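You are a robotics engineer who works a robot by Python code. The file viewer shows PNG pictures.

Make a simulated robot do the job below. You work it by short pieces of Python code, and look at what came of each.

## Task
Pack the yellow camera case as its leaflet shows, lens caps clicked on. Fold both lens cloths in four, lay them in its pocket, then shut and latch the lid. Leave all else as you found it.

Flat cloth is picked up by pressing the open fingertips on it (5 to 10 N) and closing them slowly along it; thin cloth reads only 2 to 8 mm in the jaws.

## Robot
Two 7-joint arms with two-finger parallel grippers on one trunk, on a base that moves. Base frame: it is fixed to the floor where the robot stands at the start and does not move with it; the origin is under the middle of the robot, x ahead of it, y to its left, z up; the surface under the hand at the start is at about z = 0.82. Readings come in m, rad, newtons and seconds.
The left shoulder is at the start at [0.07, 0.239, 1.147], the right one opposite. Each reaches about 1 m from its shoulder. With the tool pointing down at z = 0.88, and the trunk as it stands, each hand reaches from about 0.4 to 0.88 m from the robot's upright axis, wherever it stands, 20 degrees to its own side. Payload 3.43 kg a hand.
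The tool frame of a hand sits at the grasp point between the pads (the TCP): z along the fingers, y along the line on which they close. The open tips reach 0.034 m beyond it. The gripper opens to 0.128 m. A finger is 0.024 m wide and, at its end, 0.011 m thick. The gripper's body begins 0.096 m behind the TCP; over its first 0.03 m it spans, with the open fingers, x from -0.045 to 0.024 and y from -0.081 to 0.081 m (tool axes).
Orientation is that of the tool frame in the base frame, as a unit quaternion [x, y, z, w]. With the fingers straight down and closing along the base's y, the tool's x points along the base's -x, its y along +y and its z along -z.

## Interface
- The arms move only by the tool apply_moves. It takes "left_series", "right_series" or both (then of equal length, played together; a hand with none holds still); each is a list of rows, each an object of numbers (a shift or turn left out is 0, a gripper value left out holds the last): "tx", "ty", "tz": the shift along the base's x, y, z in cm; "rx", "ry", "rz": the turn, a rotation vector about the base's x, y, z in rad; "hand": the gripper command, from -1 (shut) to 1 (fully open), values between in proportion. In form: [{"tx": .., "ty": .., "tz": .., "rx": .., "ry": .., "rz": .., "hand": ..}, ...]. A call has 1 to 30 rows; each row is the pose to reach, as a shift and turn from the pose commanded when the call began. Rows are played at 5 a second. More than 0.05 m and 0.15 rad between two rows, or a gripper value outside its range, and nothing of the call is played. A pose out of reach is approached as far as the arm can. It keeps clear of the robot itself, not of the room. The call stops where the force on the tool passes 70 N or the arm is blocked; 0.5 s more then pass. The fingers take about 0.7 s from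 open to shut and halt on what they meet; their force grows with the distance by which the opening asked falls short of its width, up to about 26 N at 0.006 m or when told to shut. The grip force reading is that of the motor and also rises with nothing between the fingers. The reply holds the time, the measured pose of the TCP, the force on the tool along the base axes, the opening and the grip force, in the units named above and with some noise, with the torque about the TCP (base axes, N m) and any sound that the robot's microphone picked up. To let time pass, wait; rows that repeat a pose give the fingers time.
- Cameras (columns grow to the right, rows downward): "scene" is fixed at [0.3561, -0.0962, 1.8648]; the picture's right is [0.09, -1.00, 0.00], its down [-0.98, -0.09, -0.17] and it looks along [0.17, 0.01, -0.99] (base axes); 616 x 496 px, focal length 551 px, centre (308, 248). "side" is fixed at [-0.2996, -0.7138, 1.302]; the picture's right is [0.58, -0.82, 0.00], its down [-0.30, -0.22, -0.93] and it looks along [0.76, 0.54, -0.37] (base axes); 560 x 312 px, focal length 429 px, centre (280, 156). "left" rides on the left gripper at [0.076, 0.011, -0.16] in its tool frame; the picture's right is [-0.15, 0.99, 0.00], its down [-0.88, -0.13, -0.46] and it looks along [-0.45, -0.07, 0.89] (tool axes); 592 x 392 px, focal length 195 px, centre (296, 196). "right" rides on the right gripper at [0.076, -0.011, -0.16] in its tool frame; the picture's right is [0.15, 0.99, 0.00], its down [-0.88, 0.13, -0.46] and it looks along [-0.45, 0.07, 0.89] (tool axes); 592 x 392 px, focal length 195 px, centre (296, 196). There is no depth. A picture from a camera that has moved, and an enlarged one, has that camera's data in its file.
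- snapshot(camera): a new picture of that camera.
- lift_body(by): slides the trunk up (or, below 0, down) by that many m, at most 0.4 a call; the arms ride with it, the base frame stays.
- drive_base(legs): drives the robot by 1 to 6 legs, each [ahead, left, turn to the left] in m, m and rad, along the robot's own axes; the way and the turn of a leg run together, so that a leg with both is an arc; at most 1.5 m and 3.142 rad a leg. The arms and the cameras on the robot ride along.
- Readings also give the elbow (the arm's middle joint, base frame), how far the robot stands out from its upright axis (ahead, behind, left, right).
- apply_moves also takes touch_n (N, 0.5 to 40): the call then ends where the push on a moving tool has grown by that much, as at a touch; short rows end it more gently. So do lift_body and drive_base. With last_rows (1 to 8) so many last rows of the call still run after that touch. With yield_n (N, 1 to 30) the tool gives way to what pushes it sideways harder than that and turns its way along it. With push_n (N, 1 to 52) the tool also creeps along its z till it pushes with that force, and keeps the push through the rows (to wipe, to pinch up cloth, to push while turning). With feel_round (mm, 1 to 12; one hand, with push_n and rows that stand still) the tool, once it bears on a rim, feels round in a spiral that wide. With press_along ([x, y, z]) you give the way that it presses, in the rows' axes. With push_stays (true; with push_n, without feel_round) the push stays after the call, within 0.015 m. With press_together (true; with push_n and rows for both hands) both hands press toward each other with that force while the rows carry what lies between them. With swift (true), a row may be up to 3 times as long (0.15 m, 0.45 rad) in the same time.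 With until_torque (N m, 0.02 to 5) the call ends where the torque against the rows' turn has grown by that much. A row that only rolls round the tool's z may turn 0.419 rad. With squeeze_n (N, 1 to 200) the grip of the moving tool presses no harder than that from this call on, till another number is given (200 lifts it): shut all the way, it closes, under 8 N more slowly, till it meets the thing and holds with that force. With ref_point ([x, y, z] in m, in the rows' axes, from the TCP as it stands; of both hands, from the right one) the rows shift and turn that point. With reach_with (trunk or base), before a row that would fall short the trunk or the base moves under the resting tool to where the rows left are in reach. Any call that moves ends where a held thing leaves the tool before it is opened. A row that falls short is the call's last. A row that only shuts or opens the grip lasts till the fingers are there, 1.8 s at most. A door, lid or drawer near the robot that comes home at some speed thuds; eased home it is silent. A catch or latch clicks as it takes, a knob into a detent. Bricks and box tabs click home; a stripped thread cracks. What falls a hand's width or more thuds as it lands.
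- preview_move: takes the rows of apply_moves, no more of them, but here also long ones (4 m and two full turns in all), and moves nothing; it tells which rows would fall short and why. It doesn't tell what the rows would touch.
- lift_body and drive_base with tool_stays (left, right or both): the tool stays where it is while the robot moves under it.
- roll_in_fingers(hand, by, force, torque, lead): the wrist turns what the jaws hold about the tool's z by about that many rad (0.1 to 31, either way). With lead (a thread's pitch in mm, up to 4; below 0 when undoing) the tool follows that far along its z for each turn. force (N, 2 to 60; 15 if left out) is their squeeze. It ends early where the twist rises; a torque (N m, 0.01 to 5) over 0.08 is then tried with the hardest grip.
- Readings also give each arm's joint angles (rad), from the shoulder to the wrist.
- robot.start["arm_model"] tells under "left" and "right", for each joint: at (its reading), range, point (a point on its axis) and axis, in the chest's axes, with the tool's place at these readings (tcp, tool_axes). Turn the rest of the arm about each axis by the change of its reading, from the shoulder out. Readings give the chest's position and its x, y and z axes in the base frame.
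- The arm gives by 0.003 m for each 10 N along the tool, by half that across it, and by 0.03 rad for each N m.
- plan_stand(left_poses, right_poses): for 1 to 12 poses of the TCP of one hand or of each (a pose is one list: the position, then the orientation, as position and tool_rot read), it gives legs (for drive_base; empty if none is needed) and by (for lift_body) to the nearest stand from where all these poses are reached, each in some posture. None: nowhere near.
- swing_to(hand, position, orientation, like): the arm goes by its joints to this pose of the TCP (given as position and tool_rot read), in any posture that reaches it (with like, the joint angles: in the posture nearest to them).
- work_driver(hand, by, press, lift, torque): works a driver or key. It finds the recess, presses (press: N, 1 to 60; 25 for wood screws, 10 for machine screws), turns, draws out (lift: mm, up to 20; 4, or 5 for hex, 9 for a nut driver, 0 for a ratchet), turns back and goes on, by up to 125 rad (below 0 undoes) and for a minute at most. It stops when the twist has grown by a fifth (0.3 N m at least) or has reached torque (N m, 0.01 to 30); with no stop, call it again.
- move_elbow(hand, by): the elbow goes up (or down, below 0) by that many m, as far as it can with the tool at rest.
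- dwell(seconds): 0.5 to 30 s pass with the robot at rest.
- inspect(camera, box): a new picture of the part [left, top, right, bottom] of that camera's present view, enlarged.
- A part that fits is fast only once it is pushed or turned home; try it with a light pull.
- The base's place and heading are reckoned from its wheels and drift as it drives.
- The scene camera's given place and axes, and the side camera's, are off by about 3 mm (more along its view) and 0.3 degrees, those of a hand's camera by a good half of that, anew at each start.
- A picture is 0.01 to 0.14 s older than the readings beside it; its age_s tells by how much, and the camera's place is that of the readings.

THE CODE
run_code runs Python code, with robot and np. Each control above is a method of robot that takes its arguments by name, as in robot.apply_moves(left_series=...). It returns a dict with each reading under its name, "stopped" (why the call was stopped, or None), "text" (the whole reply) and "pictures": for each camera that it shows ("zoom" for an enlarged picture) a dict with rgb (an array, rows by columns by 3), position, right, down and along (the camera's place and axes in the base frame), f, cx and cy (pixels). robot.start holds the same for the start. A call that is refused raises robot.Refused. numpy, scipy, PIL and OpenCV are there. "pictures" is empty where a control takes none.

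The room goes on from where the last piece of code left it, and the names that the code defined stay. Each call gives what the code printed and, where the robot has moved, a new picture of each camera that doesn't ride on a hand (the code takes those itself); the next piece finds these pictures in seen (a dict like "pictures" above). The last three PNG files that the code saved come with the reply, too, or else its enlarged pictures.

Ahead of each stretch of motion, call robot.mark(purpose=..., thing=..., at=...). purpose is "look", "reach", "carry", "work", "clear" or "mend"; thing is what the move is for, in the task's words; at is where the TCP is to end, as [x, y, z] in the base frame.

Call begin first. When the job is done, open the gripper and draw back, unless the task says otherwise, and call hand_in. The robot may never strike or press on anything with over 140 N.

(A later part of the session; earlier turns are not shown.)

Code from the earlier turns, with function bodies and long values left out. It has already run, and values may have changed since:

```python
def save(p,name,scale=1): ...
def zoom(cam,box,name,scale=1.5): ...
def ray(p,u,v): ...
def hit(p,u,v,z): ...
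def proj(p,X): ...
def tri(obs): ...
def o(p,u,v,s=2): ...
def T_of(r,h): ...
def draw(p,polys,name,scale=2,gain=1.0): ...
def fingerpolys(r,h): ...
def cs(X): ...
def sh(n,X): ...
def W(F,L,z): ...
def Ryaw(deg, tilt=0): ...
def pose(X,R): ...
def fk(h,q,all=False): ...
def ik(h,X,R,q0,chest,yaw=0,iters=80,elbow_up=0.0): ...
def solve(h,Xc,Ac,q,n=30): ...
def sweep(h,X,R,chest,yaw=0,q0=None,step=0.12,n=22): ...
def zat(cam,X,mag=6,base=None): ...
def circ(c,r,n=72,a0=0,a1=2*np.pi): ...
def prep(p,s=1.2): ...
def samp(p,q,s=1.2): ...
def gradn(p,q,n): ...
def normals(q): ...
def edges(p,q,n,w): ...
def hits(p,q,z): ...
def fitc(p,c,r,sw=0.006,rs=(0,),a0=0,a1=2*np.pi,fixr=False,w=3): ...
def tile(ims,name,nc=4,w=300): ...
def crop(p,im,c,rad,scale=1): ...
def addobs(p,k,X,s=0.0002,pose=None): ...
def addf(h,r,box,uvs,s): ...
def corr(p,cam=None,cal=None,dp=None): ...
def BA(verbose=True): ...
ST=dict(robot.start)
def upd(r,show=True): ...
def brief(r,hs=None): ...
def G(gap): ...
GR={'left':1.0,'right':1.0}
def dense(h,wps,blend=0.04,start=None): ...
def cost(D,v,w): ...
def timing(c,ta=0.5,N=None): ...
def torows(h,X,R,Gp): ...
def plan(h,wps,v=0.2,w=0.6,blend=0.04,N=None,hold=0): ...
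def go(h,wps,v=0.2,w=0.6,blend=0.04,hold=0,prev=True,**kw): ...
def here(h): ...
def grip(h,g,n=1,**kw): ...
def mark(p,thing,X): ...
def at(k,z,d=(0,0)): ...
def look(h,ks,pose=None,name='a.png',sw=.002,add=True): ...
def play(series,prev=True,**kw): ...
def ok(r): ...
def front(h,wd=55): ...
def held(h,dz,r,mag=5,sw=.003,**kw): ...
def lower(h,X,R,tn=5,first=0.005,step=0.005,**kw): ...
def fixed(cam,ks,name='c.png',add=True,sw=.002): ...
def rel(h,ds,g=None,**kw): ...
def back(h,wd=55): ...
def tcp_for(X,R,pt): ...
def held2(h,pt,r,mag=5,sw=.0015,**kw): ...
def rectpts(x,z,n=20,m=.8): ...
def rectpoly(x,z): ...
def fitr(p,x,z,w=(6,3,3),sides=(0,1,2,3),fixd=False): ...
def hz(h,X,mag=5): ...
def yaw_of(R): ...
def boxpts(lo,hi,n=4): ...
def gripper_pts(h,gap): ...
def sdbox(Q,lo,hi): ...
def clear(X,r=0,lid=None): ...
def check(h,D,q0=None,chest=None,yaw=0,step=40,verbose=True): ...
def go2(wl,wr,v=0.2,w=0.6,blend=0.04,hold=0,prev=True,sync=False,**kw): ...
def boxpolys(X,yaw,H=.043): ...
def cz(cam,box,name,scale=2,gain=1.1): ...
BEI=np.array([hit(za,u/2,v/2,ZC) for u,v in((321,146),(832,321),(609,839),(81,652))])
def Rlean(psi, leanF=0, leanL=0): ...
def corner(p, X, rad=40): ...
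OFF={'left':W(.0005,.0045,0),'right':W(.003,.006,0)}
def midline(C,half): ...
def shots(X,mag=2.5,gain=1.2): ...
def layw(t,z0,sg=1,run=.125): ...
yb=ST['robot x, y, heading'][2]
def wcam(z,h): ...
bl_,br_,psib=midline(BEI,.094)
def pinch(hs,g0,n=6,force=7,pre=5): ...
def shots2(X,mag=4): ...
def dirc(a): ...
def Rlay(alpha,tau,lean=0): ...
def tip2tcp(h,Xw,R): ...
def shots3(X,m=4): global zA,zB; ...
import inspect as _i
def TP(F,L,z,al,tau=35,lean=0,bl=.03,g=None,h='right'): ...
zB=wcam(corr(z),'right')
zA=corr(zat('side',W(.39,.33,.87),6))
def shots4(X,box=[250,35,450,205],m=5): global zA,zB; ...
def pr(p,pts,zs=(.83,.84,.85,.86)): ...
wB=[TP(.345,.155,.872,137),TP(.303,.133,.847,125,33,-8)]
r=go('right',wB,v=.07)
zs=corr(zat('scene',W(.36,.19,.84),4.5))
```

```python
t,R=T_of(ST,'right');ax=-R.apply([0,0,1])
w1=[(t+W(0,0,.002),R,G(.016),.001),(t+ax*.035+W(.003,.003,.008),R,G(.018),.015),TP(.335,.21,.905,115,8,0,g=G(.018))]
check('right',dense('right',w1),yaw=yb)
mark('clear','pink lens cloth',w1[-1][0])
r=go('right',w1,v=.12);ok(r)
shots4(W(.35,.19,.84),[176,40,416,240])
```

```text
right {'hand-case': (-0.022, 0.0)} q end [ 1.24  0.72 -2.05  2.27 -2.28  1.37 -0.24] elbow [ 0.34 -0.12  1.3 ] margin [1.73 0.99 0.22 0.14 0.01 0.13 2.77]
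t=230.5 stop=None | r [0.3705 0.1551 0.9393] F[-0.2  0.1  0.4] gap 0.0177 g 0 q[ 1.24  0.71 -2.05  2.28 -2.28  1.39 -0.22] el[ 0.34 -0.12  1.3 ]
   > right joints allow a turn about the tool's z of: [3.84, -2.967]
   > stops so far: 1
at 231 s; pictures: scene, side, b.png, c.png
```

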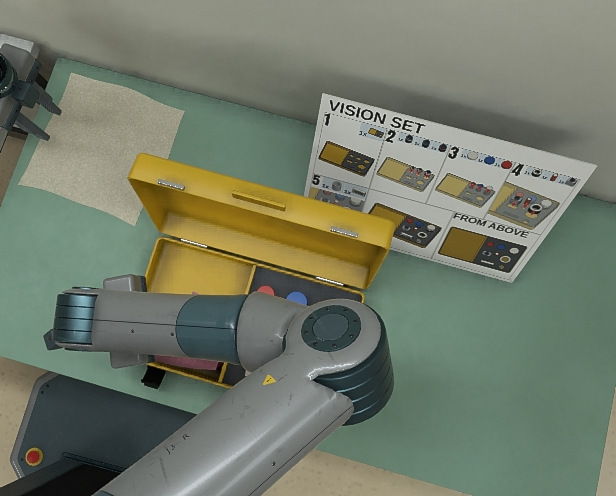

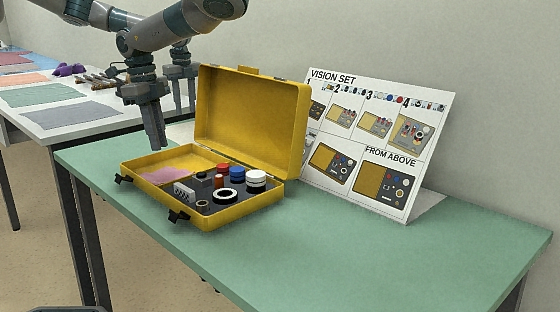

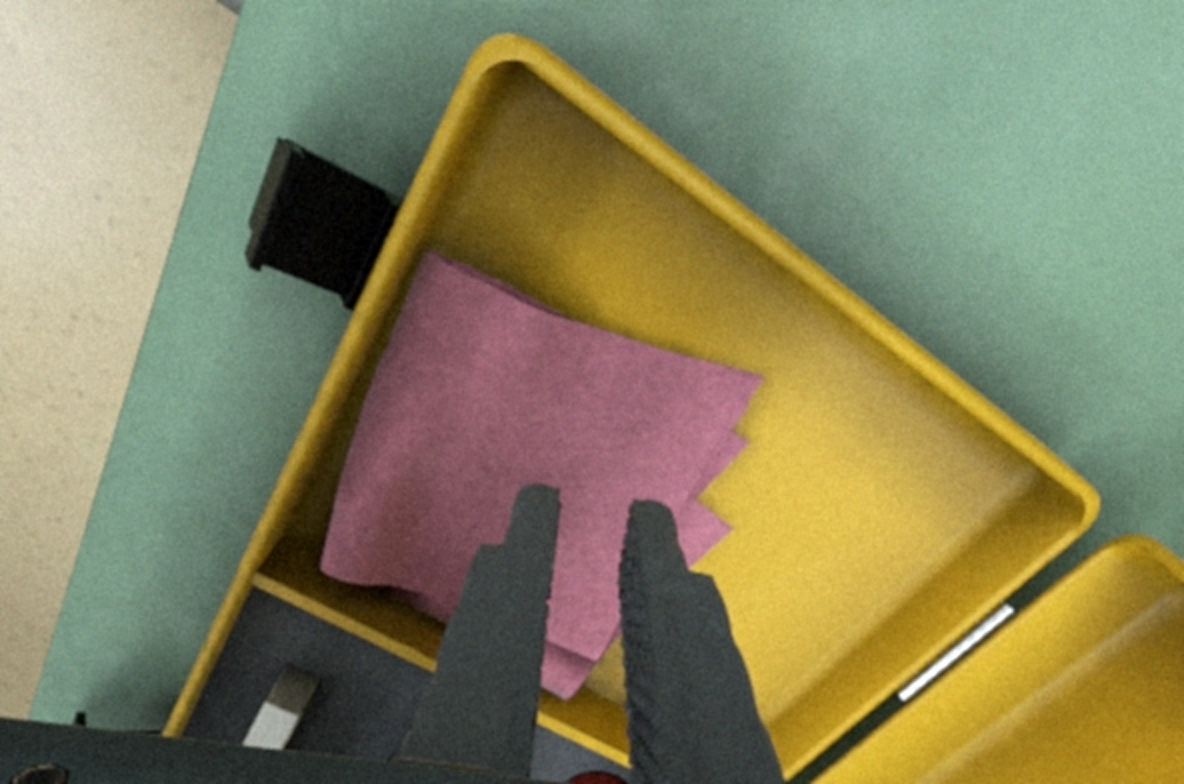

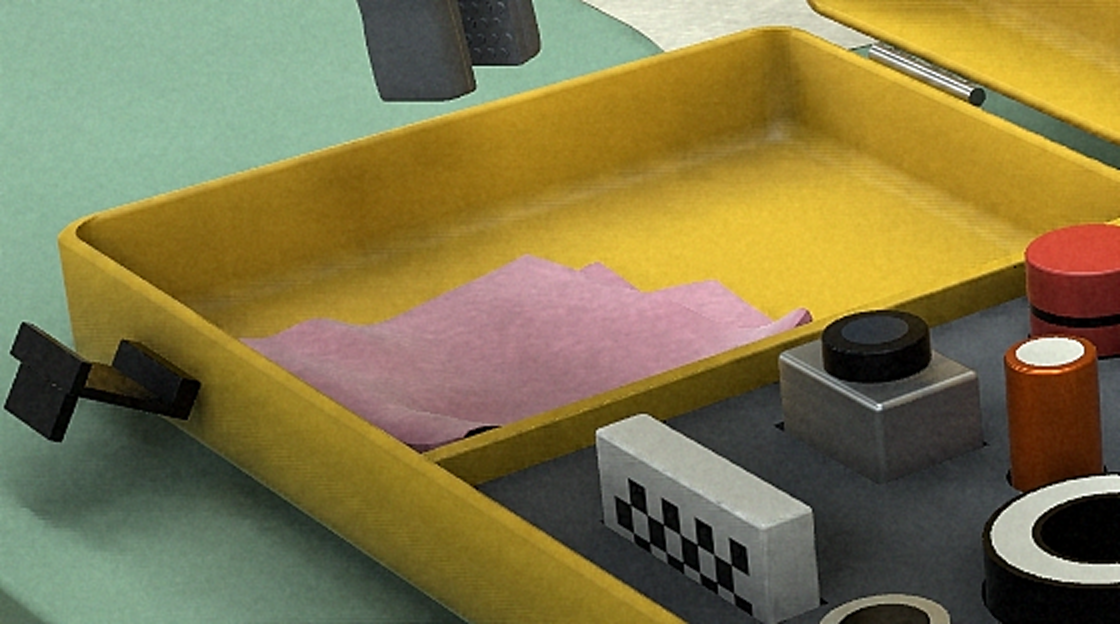

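```python
pr(zB,{'c1':(765,377),'c3':(749,443),'c4':(733,527),'endU':(598,660),'endL':(568,698),'ridge':(430,251),'closed':(322,570)},(.83,.835,.845))
z=robot.inspect(camera='right',box=[290,115,380,205])['pictures']['zoom'];draw(z,[],'a.png',1.6,1.2)
```

```text
c1 [[0.373, 0.257], [0.371, 0.258], [0.367, 0.26]]
c3 [[0.383, 0.236], [0.381, 0.237], [0.378, 0.24]]
c4 [[0.4, 0.207], [0.398, 0.209], [0.393, 0.212]]
endU [[0.394, 0.124], [0.392, 0.128], [0.387, 0.134]]
endL [[0.395, 0.099], [0.393, 0.103], [0.388, 0.11]]
ridge [[0.261, 0.23], [0.262, 0.231], [0.262, 0.234]]
closed [[0.277, 0.1], [0.278, 0.104], [0.278, 0.112]]
at 231 s; pictures: a.png
```

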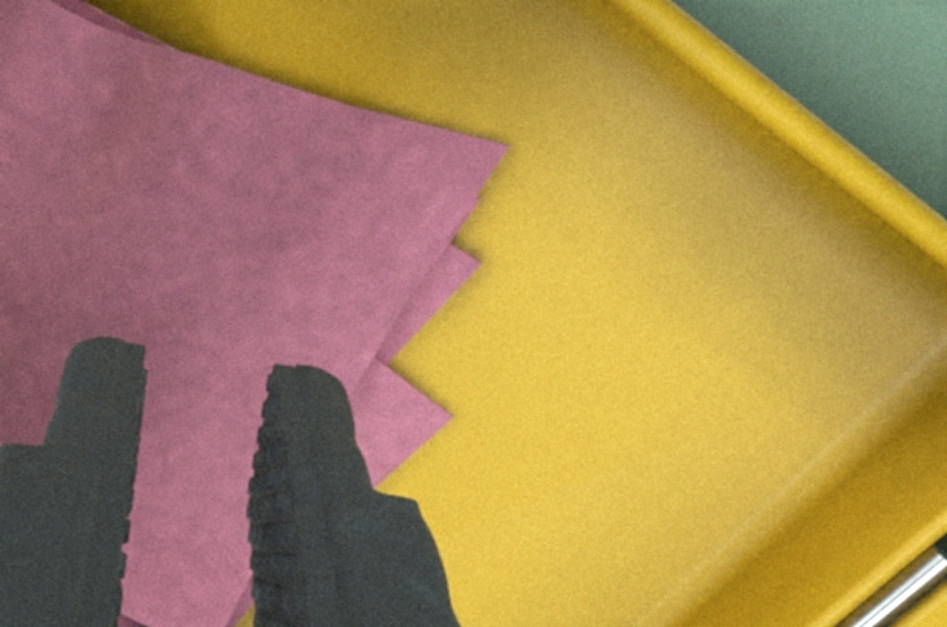

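```python
w1=[TP(.343,.224,.838,118,0,0,g=G(.012))]
mark('work','pink lens cloth',w1[-1][0]+.025*dirc(-35))
r=go('right',w1,v=.1)
d=.025*dirc(-35)
GR['right']=G(.012)
r=rel('right',[0*d]*4+[d*s for s in np.linspace(0,1,6)[1:]],push_n=4);ok(r);sh('tips',here('right')-OFF['right']-[0,0,.034])
shots4(W(.35,.19,.84),[176,40,416,240])
```

```text
t=232.3 stop=None | r [0.3821 0.1632 0.8714] F[-0.7  0.4  0.2] gap 0.0115 g 0 q[ 1.15  0.72 -2.07  2.09 -2.31  1.12 -0.4 ] el[ 0.32 -0.13  1.27]
   > right joints allow a turn about the tool's z of: [4.538, -2.967]
   > stops so far: 1
t=234.7 stop=None | r [0.3995 0.146  0.8659] F[-1.   1.5  4.6] gap 0.0115 g 0 q[ 1.17  0.74 -2.07  2.03 -2.26  1.08 -0.48] el[ 0.32 -0.13  1.28]
   > right joints allow a turn about the tool's z of: [4.538, -2.793]
   > stops so far: 1
tips [0.3955 0.1406 0.8319] case axes [0.3632 0.2104 0.8319]
at 235 s; pictures: scene, side, b.png, c.png
```

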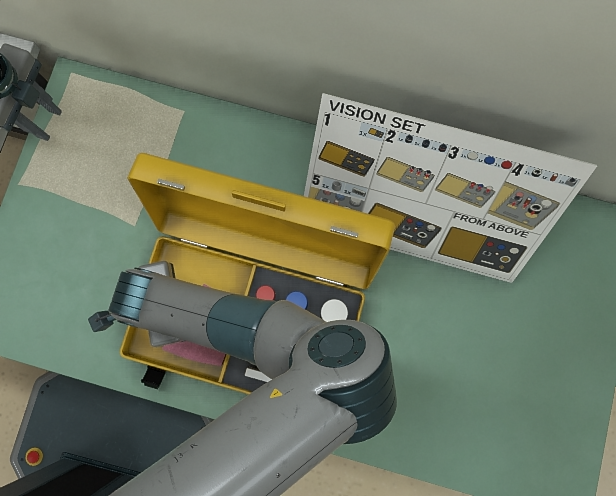

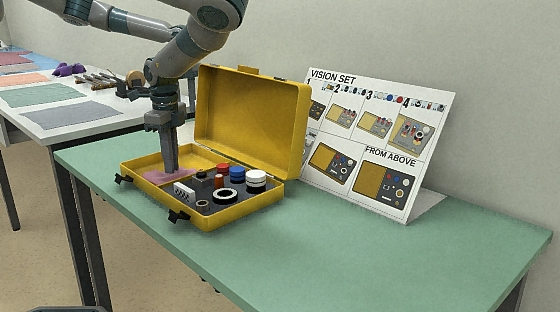

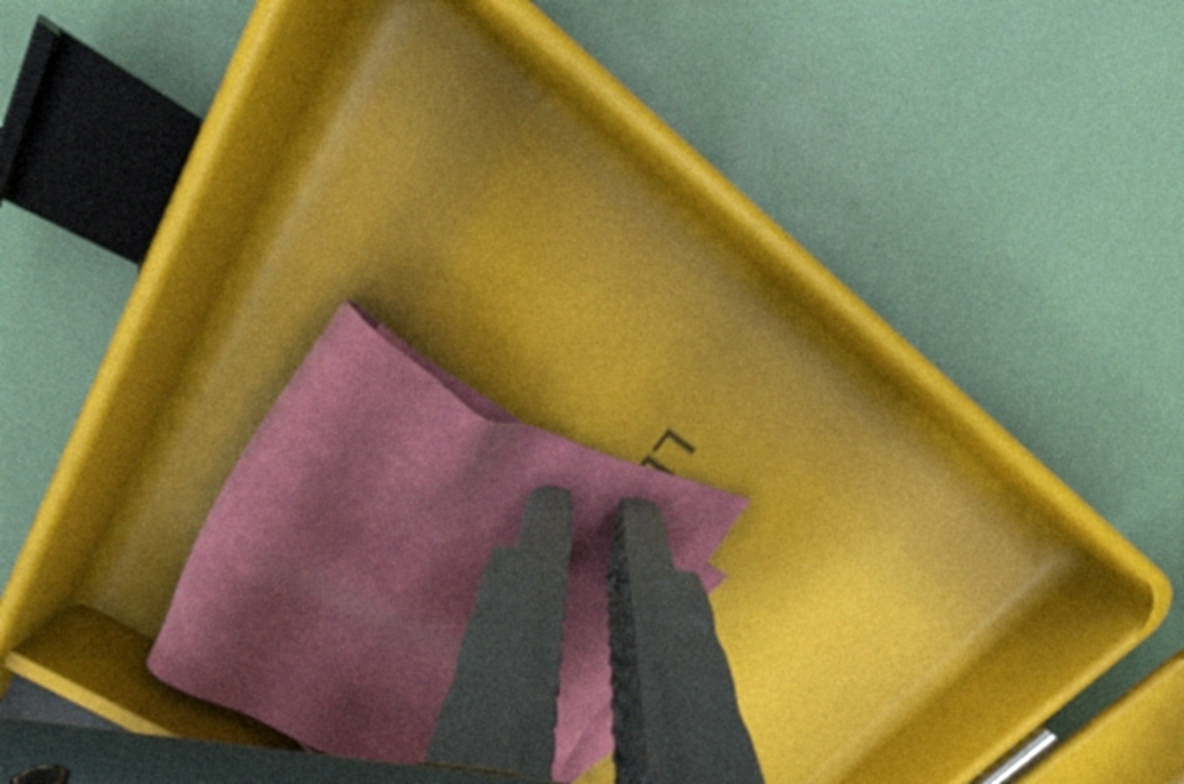

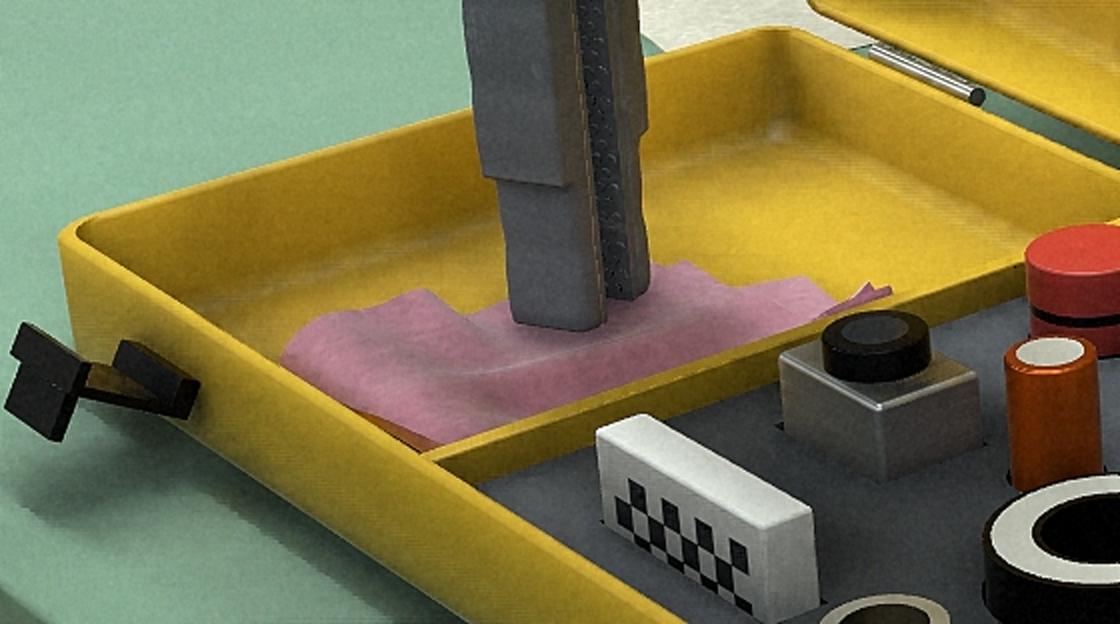

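```python
d=W(.004,.027,0)
mark('mend','pink lens cloth',here('right')+d)
r=rel('right',[d*s for s in np.linspace(0,1,5)[1:]],push_n=4);ok(r)
t,R=T_of(ST,'right')
w1=[(t+W(0,0,.02),R,G(.012),.01),TP(.395,.225,.885,208,0,0,g=G(.043))]
check('right',dense('right',w1),yaw=yb)
r=go('right',w1,v=.15,w=.7);ok(r)
shots4(W(.37,.2,.84),[206,90,386,230])
```

```text
t=236.1 stop=None | r [0.4088 0.1701 0.8659] F[-0.4 -0.7  4. ] gap 0.0115 g 0 q[ 1.16  0.69 -2.04  2.02 -2.25  1.11 -0.45] el[ 0.34 -0.11  1.27]
   > right joints allow a turn about the tool's z of: [4.538, -2.793]
   > stops so far: 1
right {'hand-lid': (0.058, 2.0), 'hand-case': (-0.029, 0.0)} q end [ 1.51  0.59 -2.38  2.05 -2.1   0.87 -1.92] elbow [ 0.39 -0.09  1.38] margin [1.46 0.99 0.18 0.46 0.62 0.88 1.08]
t=239.7 stop=None | r [0.4328 0.1556 0.9172] F[-0.1  1.  -0.1] gap 0.0437 g 0 q[ 1.39  0.68 -2.19  2.06 -2.11  1.03 -2.01] el[ 0.36 -0.12  1.34]
   > right joints allow a turn about the tool's z of: [5.934, -1.222]
   > stops so far: 1
at 240 s; pictures: scene, side, b.png, c.png
```

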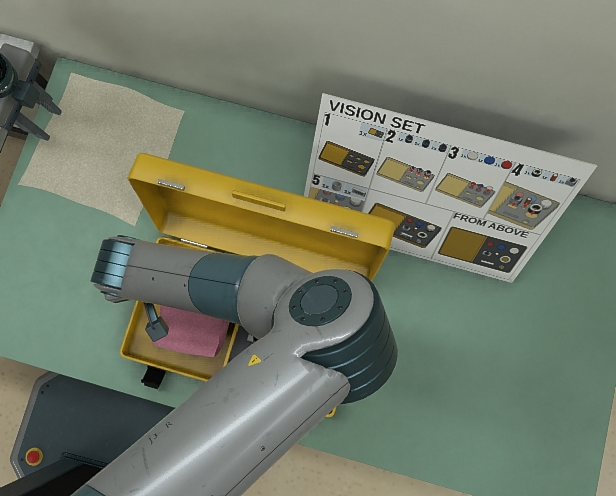

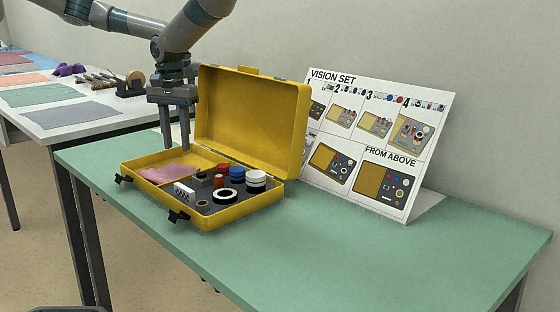

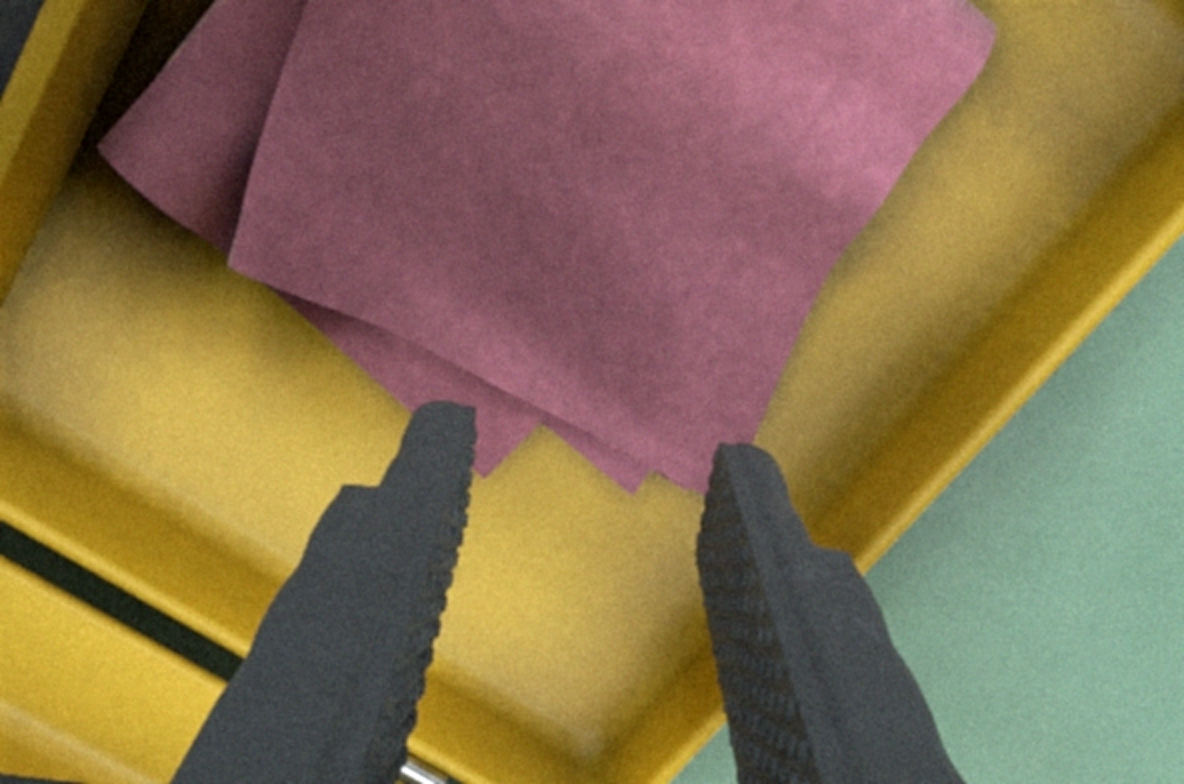

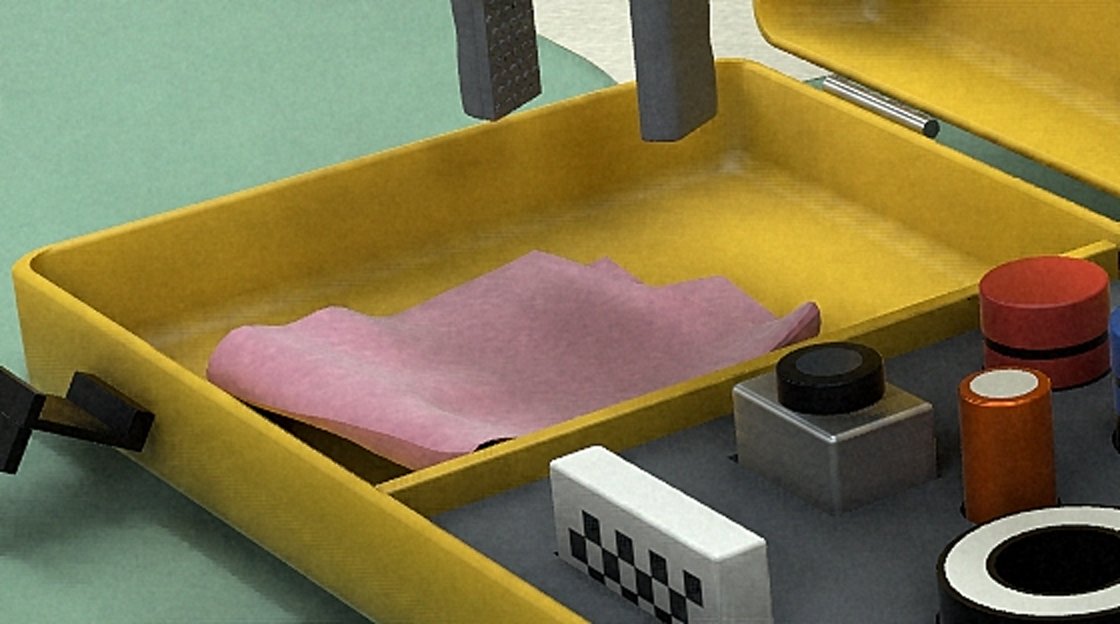

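```python
pr(zB,{'c4':(485,477),'x':(540,425),'y':(275,290),'c3':(636,493),'c2':(655,473),'e1':(756,440),'e2':(830,275),'endU':(229,264),'endL':(98,148)},(.829,.832,.84))
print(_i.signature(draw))
def foot(Fc,Lc,al,gap,z=.83):
    c=W(Fc,Lc,z);ex=dirc(al);ey=dirc(al-90);P=[]
    for s in(1,-1):
        P.append(np.array([c+ex*a+ey*s*b for a,b in((-.012,gap/2),(.012,gap/2),(.012,gap/2+.011),(-.012,gap/2+.011),(-.012,gap/2))]))
    return P
draw(zB,foot(.405,.226,212,.048),'b.png',2,1.3)
```

```text
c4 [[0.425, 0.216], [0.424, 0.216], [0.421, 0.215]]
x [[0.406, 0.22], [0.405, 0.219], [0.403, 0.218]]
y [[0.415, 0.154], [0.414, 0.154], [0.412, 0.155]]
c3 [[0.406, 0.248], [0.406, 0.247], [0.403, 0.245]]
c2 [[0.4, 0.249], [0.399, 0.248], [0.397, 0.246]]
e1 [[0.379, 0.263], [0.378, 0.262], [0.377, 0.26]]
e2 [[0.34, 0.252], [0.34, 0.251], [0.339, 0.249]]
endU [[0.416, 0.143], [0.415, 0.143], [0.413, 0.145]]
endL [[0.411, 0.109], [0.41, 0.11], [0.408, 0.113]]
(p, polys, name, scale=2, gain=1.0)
at 240 s; pictures: b.png
```

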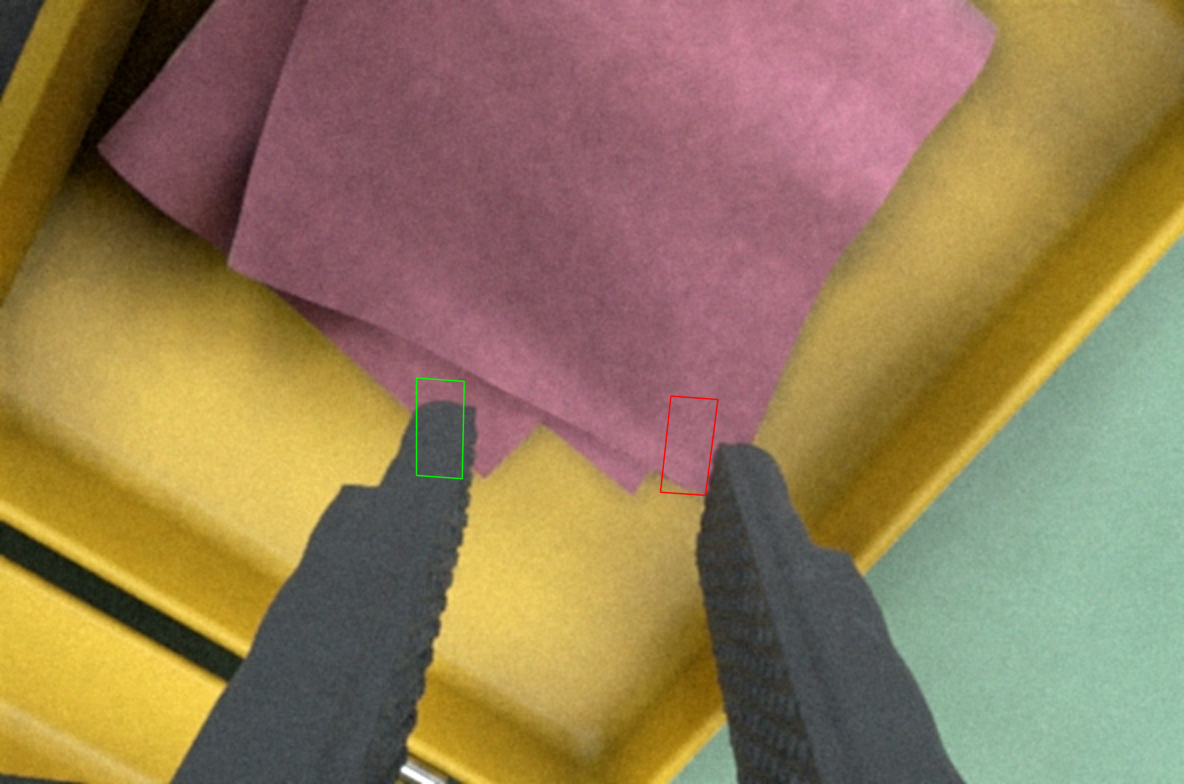

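```python
draw(zB,foot(.4045,.227,210,.046),'a.png',2,1.3)
w1=[TP(.4045,.227,.836,210,0,-1.0,g=G(.046))]
r=go('right',w1,v=.1)
r=rel('right',[np.zeros(3)]*6,push_n=6);ok(r);sh('tips',here('right')-OFF['right']-[0,0,.034]);print(ST['right_torque'],np.dot(ST['right_torque'],dirc(210)))
shots4(W(.37,.2,.84),[206,90,386,230])
```

```text
t=241.2 stop=None | r [0.4434 0.1544 0.8701] F[-0.5  0.6  0.1] gap 0.0467 g 0 q[ 1.31  0.64 -2.2   1.93 -2.13  0.94 -2.1 ] el[ 0.36 -0.1   1.32]
   > right joints allow a turn about the tool's z of: [6.109, -1.047]
   > stops so far: 1
t=243.3 stop=None | r [0.4442 0.1549 0.8651] F[0.1 0.9 5.2] gap 0.0453 g 1 q[ 1.3   0.64 -2.2   1.92 -2.13  0.94 -2.1 ] el[ 0.37 -0.1   1.31]
   > left_mean force: [0.11, 0.45, 0.44]
   > right_mean force: [-0.74, 0.16, 3.91]
   > right joints allow a turn about the tool's z of: [6.109, -1.047]
   > stops so far: 1
tips [0.4402 0.1495 0.8311] case axes [0.4055 0.2273 0.8311]
[-0.18, -0.01, -0.01] 0.17301353698892982
at 243 s; pictures: scene, side, a.png, b.png, c.png
```

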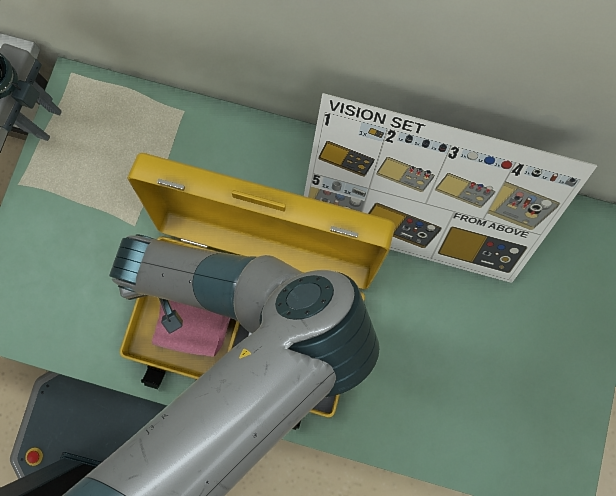

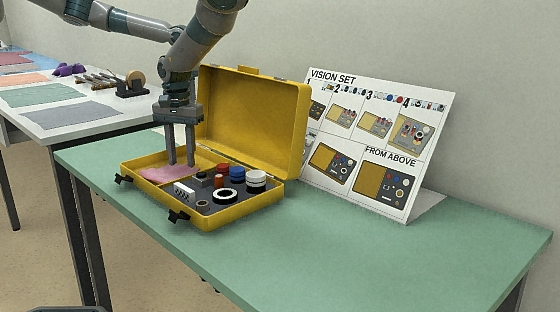

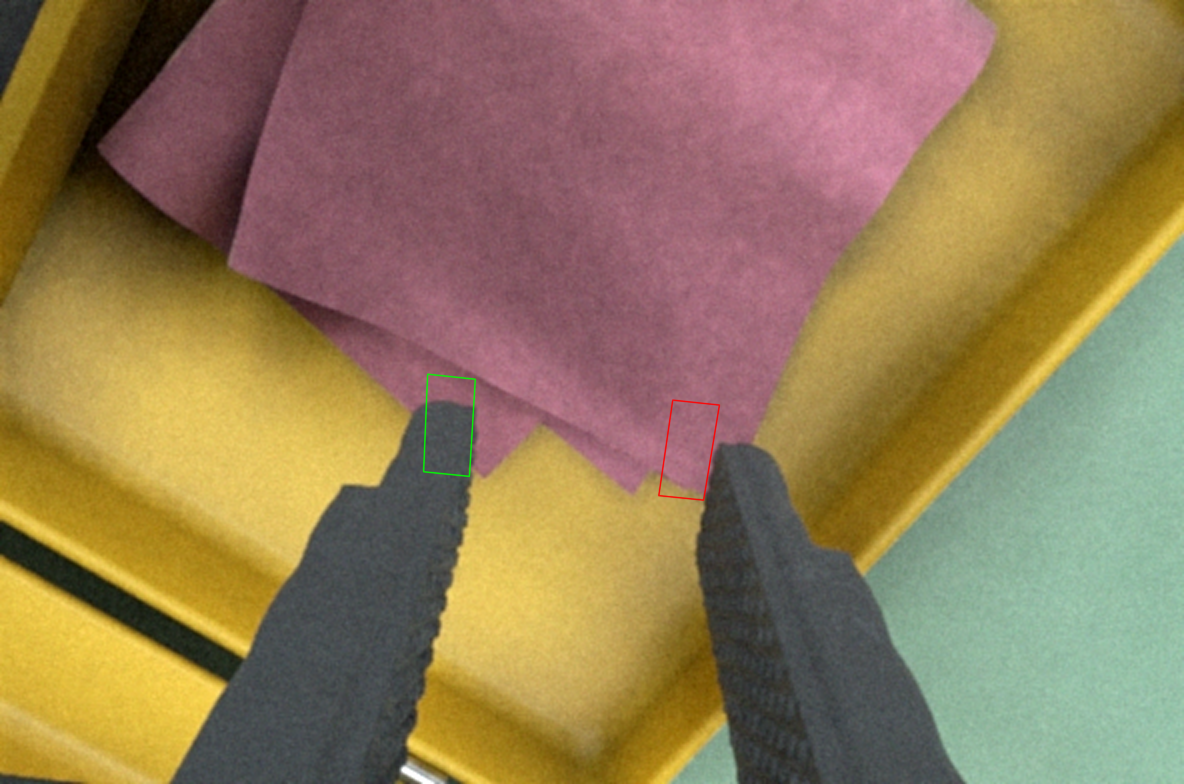

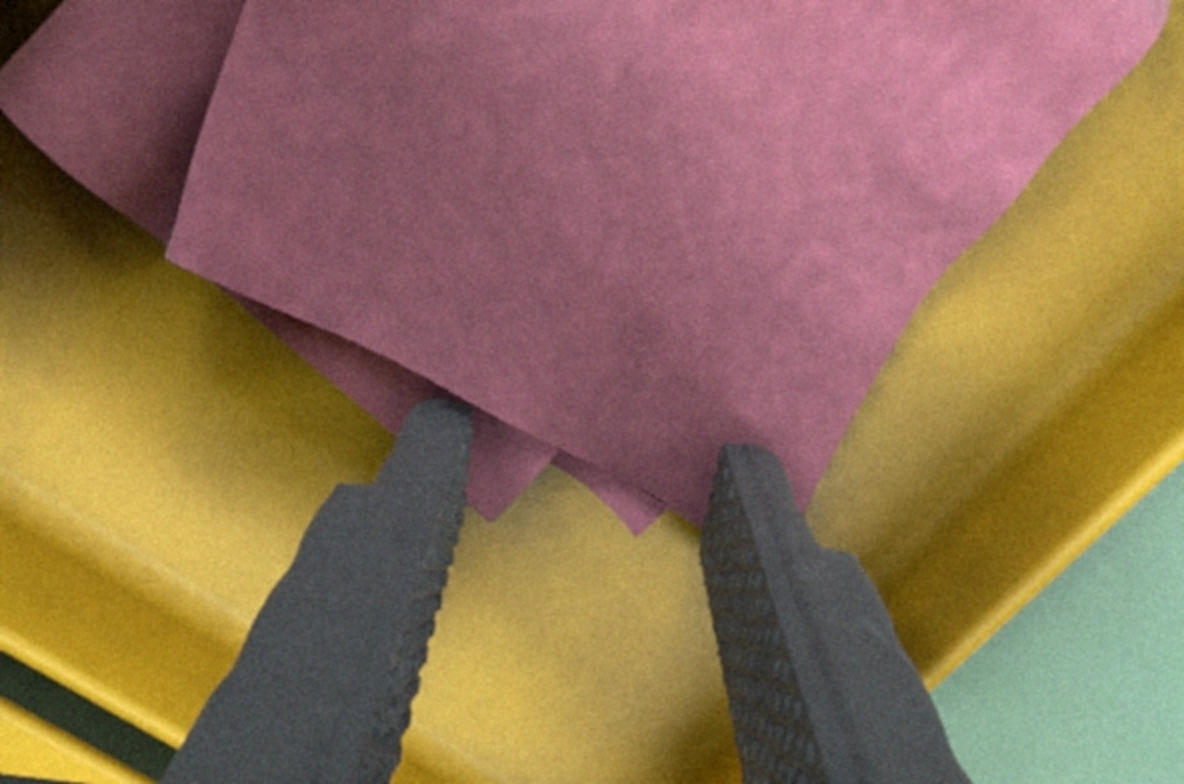

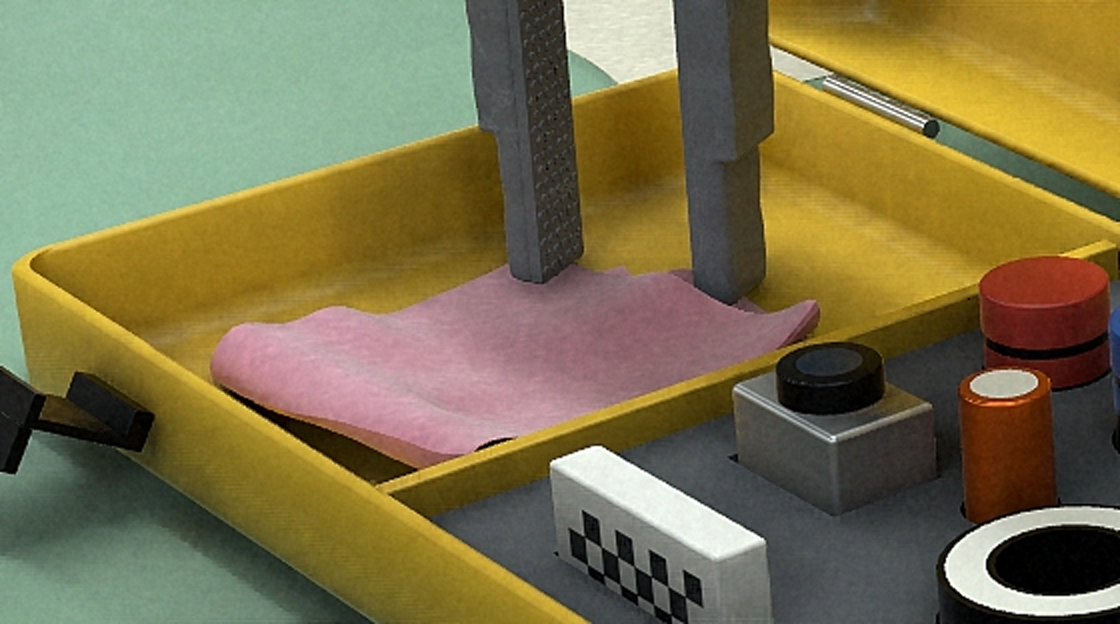

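```python
def relr(h,rows,**kw):
    S=[dict(tx=float(d[0]*100),ty=float(d[1]*100),tz=float(d[2]*100),rx=float(w[0]),ry=float(w[1]),rz=float(w[2]),hand=float(g)) for d,w,g in rows]
    r=upd(robot.apply_moves(**{h+'_series':S},**kw));GR[h]=rows[-1][2];return r
Z3=np.zeros(3);a=dirc(210)*.015
r=relr('right',[(Z3,a,G(.046))]*3,push_n=7);ok(r);tq=np.dot(ST['right_torque'],dirc(210))-.035;print('torque',tq,'Fz',ST['right_ft_force'])
if abs(tq)<.12:
    r=relr('right',[(Z3,Z3,G(g)) for g in np.linspace(.046,.019,6)[1:]],push_n=7);ok(r);print(np.dot(ST['right_torque'],dirc(210))-.035)
shots4(W(.37,.2,.84),[176,60,416,230])
```

```text
t=244.0 stop=None | r [0.4442 0.155  0.8651] F[-1.1  0.7  7.8] gap 0.0453 g 0 q[ 1.3   0.64 -2.2   1.92 -2.14  0.95 -2.09] el[ 0.37 -0.1   1.31]
   > left_mean force: [0.1, 0.42, 0.42]
   > right_mean force: [-0.79, 1.01, 7.15]
   > right joints allow a turn about the tool's z of: [6.109, -1.047]
   > stops so far: 1
torque -0.10608634556706426 Fz [-1.1, 0.7, 7.8]
t=246.2 stop=None | r [0.4443 0.1555 0.8652] F[0.1 1.6 6.4] gap 0.0168 g 1 q[ 1.3   0.63 -2.2   1.92 -2.14  0.96 -2.09] el[ 0.37 -0.1   1.31]
   > left_mean force: [0.07, 0.45, 0.38]
   > right_mean force: [0.13, 1.64, 6.99]
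   > right joints allow a turn about the tool's z of: [6.109, -1.047]
   > stops so far: 1
-0.036175581732182695
at 246 s; pictures: scene, side, b.png, c.png
```

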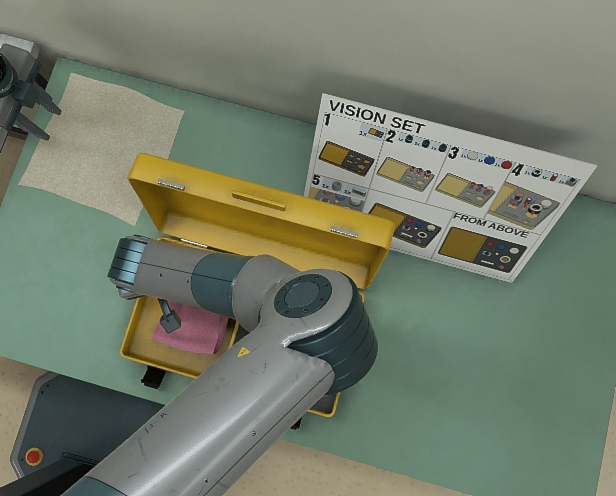

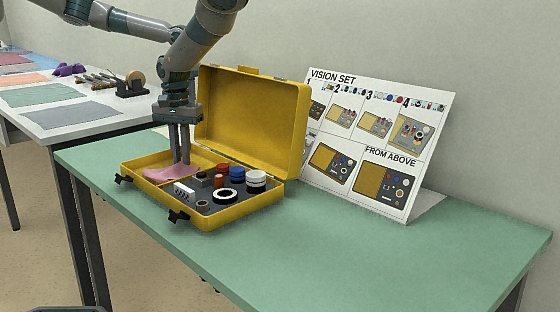

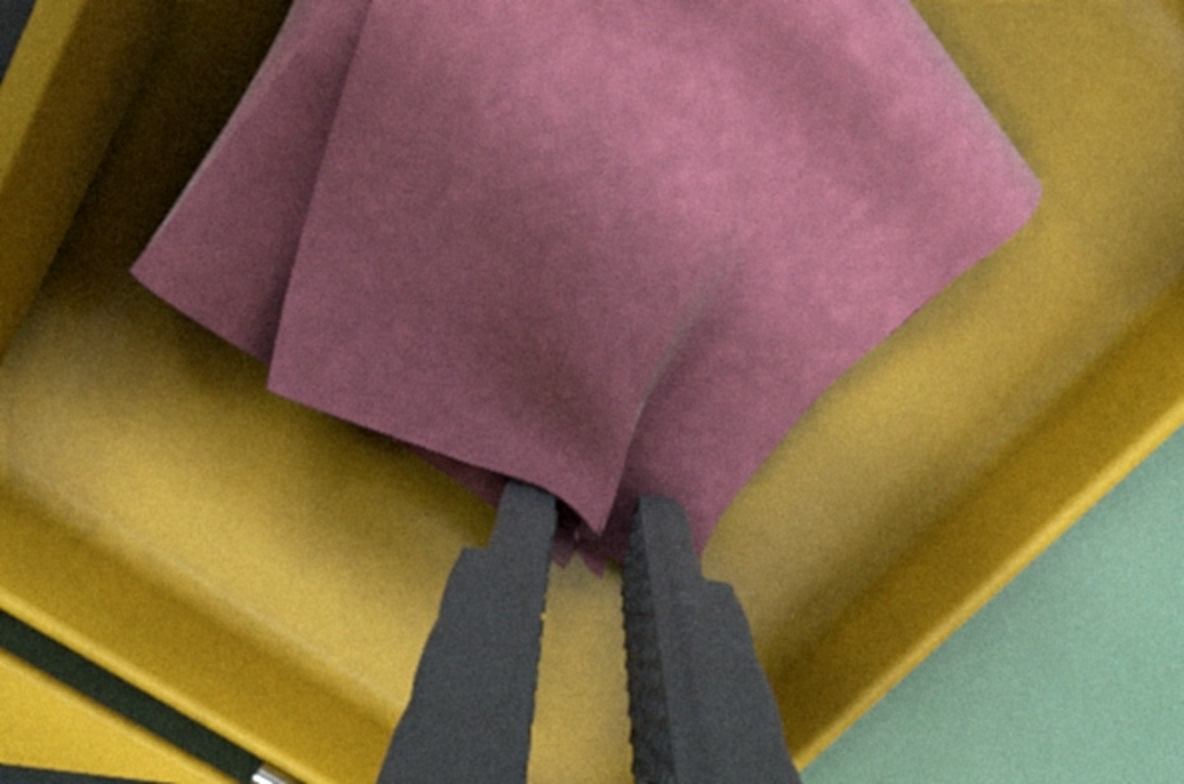

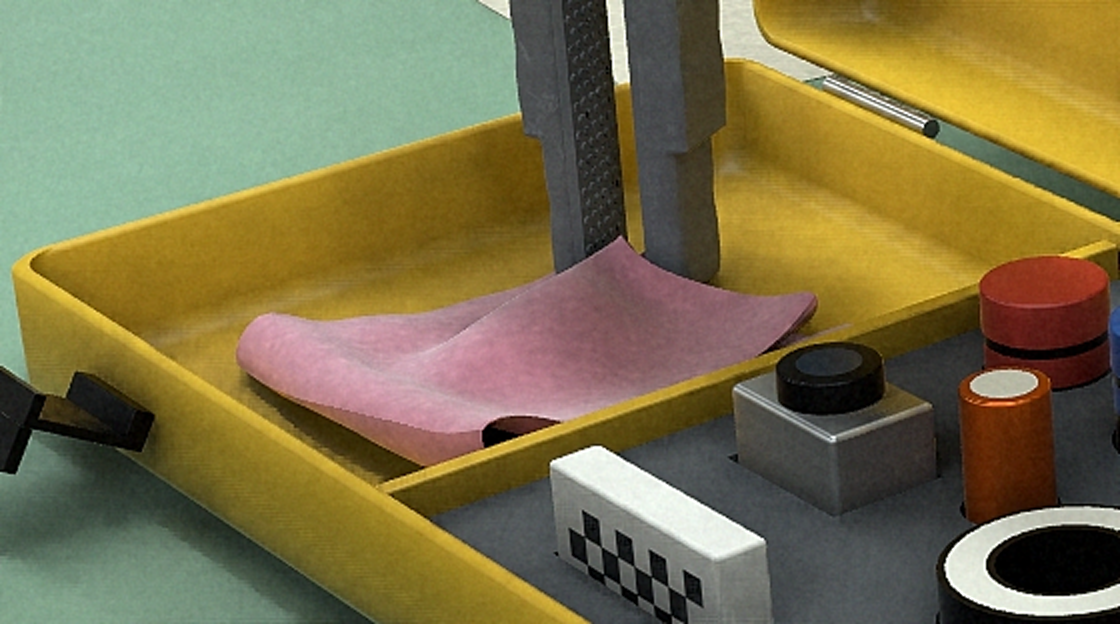

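```python
t,R=T_of(ST,'right')
w1=[(t+W(0,0,.03),R,G(.019),.015),TP(.40,.245,.905,195,0,0,g=G(.025))]
mark('clear','pink lens cloth',w1[-1][0])
r=go('right',w1,v=.15);ok(r)
shots4(W(.37,.2,.84),[186,70,406,240])
```

```text
t=247.9 stop=None | r [0.4414 0.1721 0.9361] F[-0.1  0.8 -0.2] gap 0.0230 g 0 q[ 1.37  0.67 -2.1   2.08 -2.08  1.11 -1.79] el[ 0.36 -0.11  1.34]
   > right joints allow a turn about the tool's z of: [5.585, -1.396]
   > stops so far: 1
at 248 s; pictures: scene, side, b.png, c.png
```

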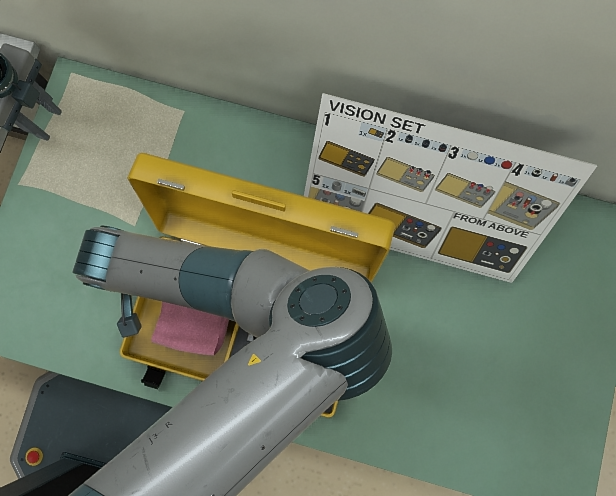

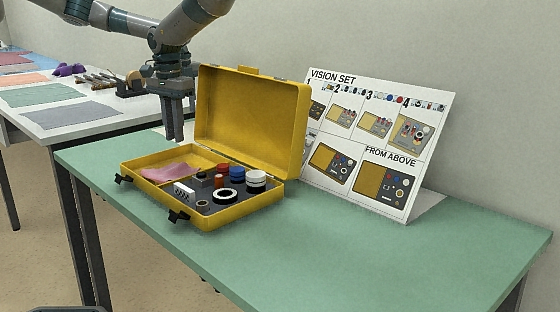

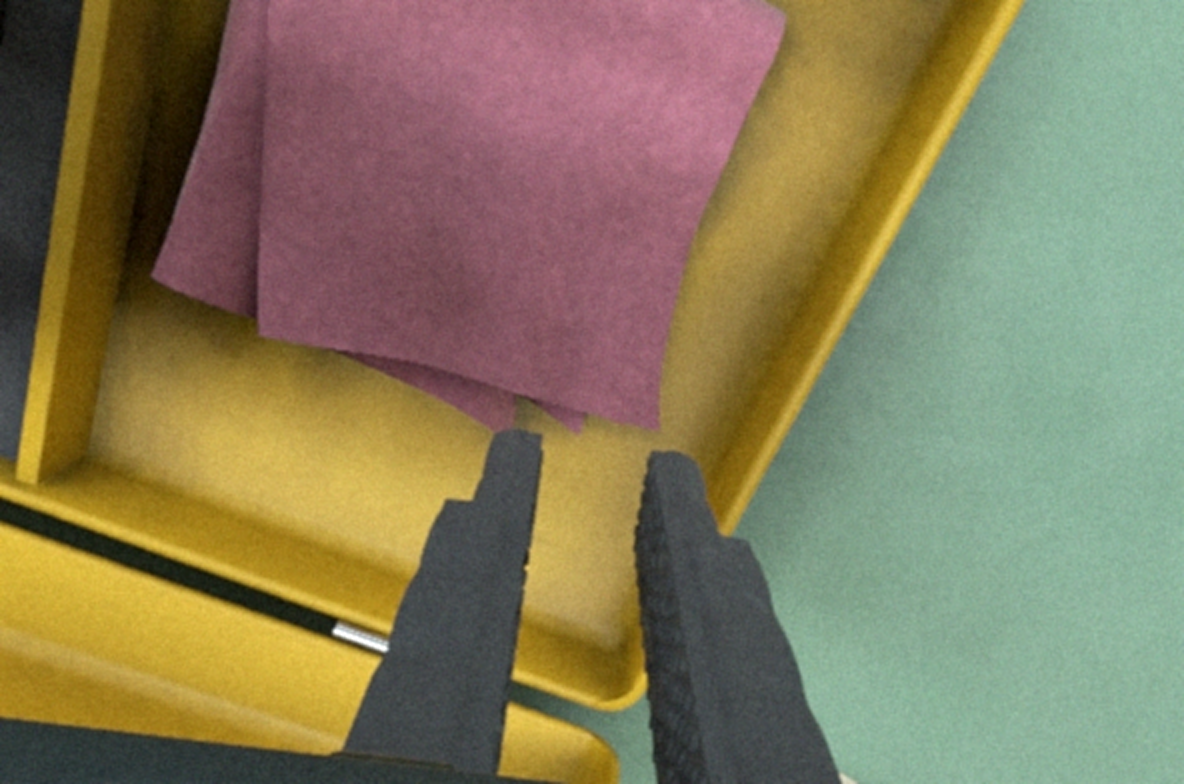

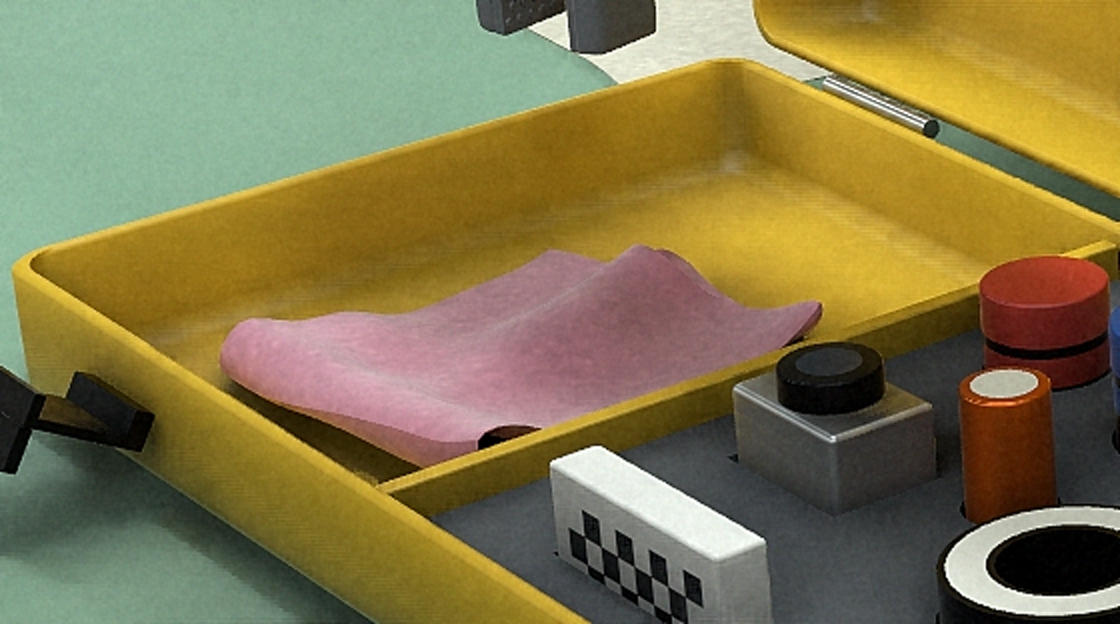

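```python
pr(zB,{'c4':(510,437),'c3':(580,432),'c1':(660,430),'endU':(259,336),'endL':(152,277),'ridge':(787,14)},(.829,.832,.84))
zs=corr(zat('scene',W(.62,.47,.82),2.6));draw(zs,[np.array([W(*c[:2],.82) if len(c)==2 else c for c in list(BEI)+[BEI[0]]])],'a.png',1.6,1.1)
print(BEI,bl_,br_,psib)
```

```text
c4 [[0.42, 0.225], [0.419, 0.225], [0.416, 0.225]]
c3 [[0.41, 0.244], [0.409, 0.244], [0.407, 0.243]]
c1 [[0.4, 0.266], [0.399, 0.266], [0.397, 0.264]]
endU [[0.421, 0.147], [0.42, 0.147], [0.417, 0.149]]
endL [[0.416, 0.115], [0.415, 0.116], [0.413, 0.119]]
ridge [[0.289, 0.249], [0.289, 0.249], [0.291, 0.248]]
[[0.8524 0.4326 0.8215]
 [0.7891 0.1922 0.8215]
 [0.5467 0.2584 0.8215]
 [0.6094 0.4992 0.8215]] [0.7232 0.4365 0.8215] [0.6756 0.2547 0.8215] -104.66141583459485
at 248 s; pictures: a.png
```

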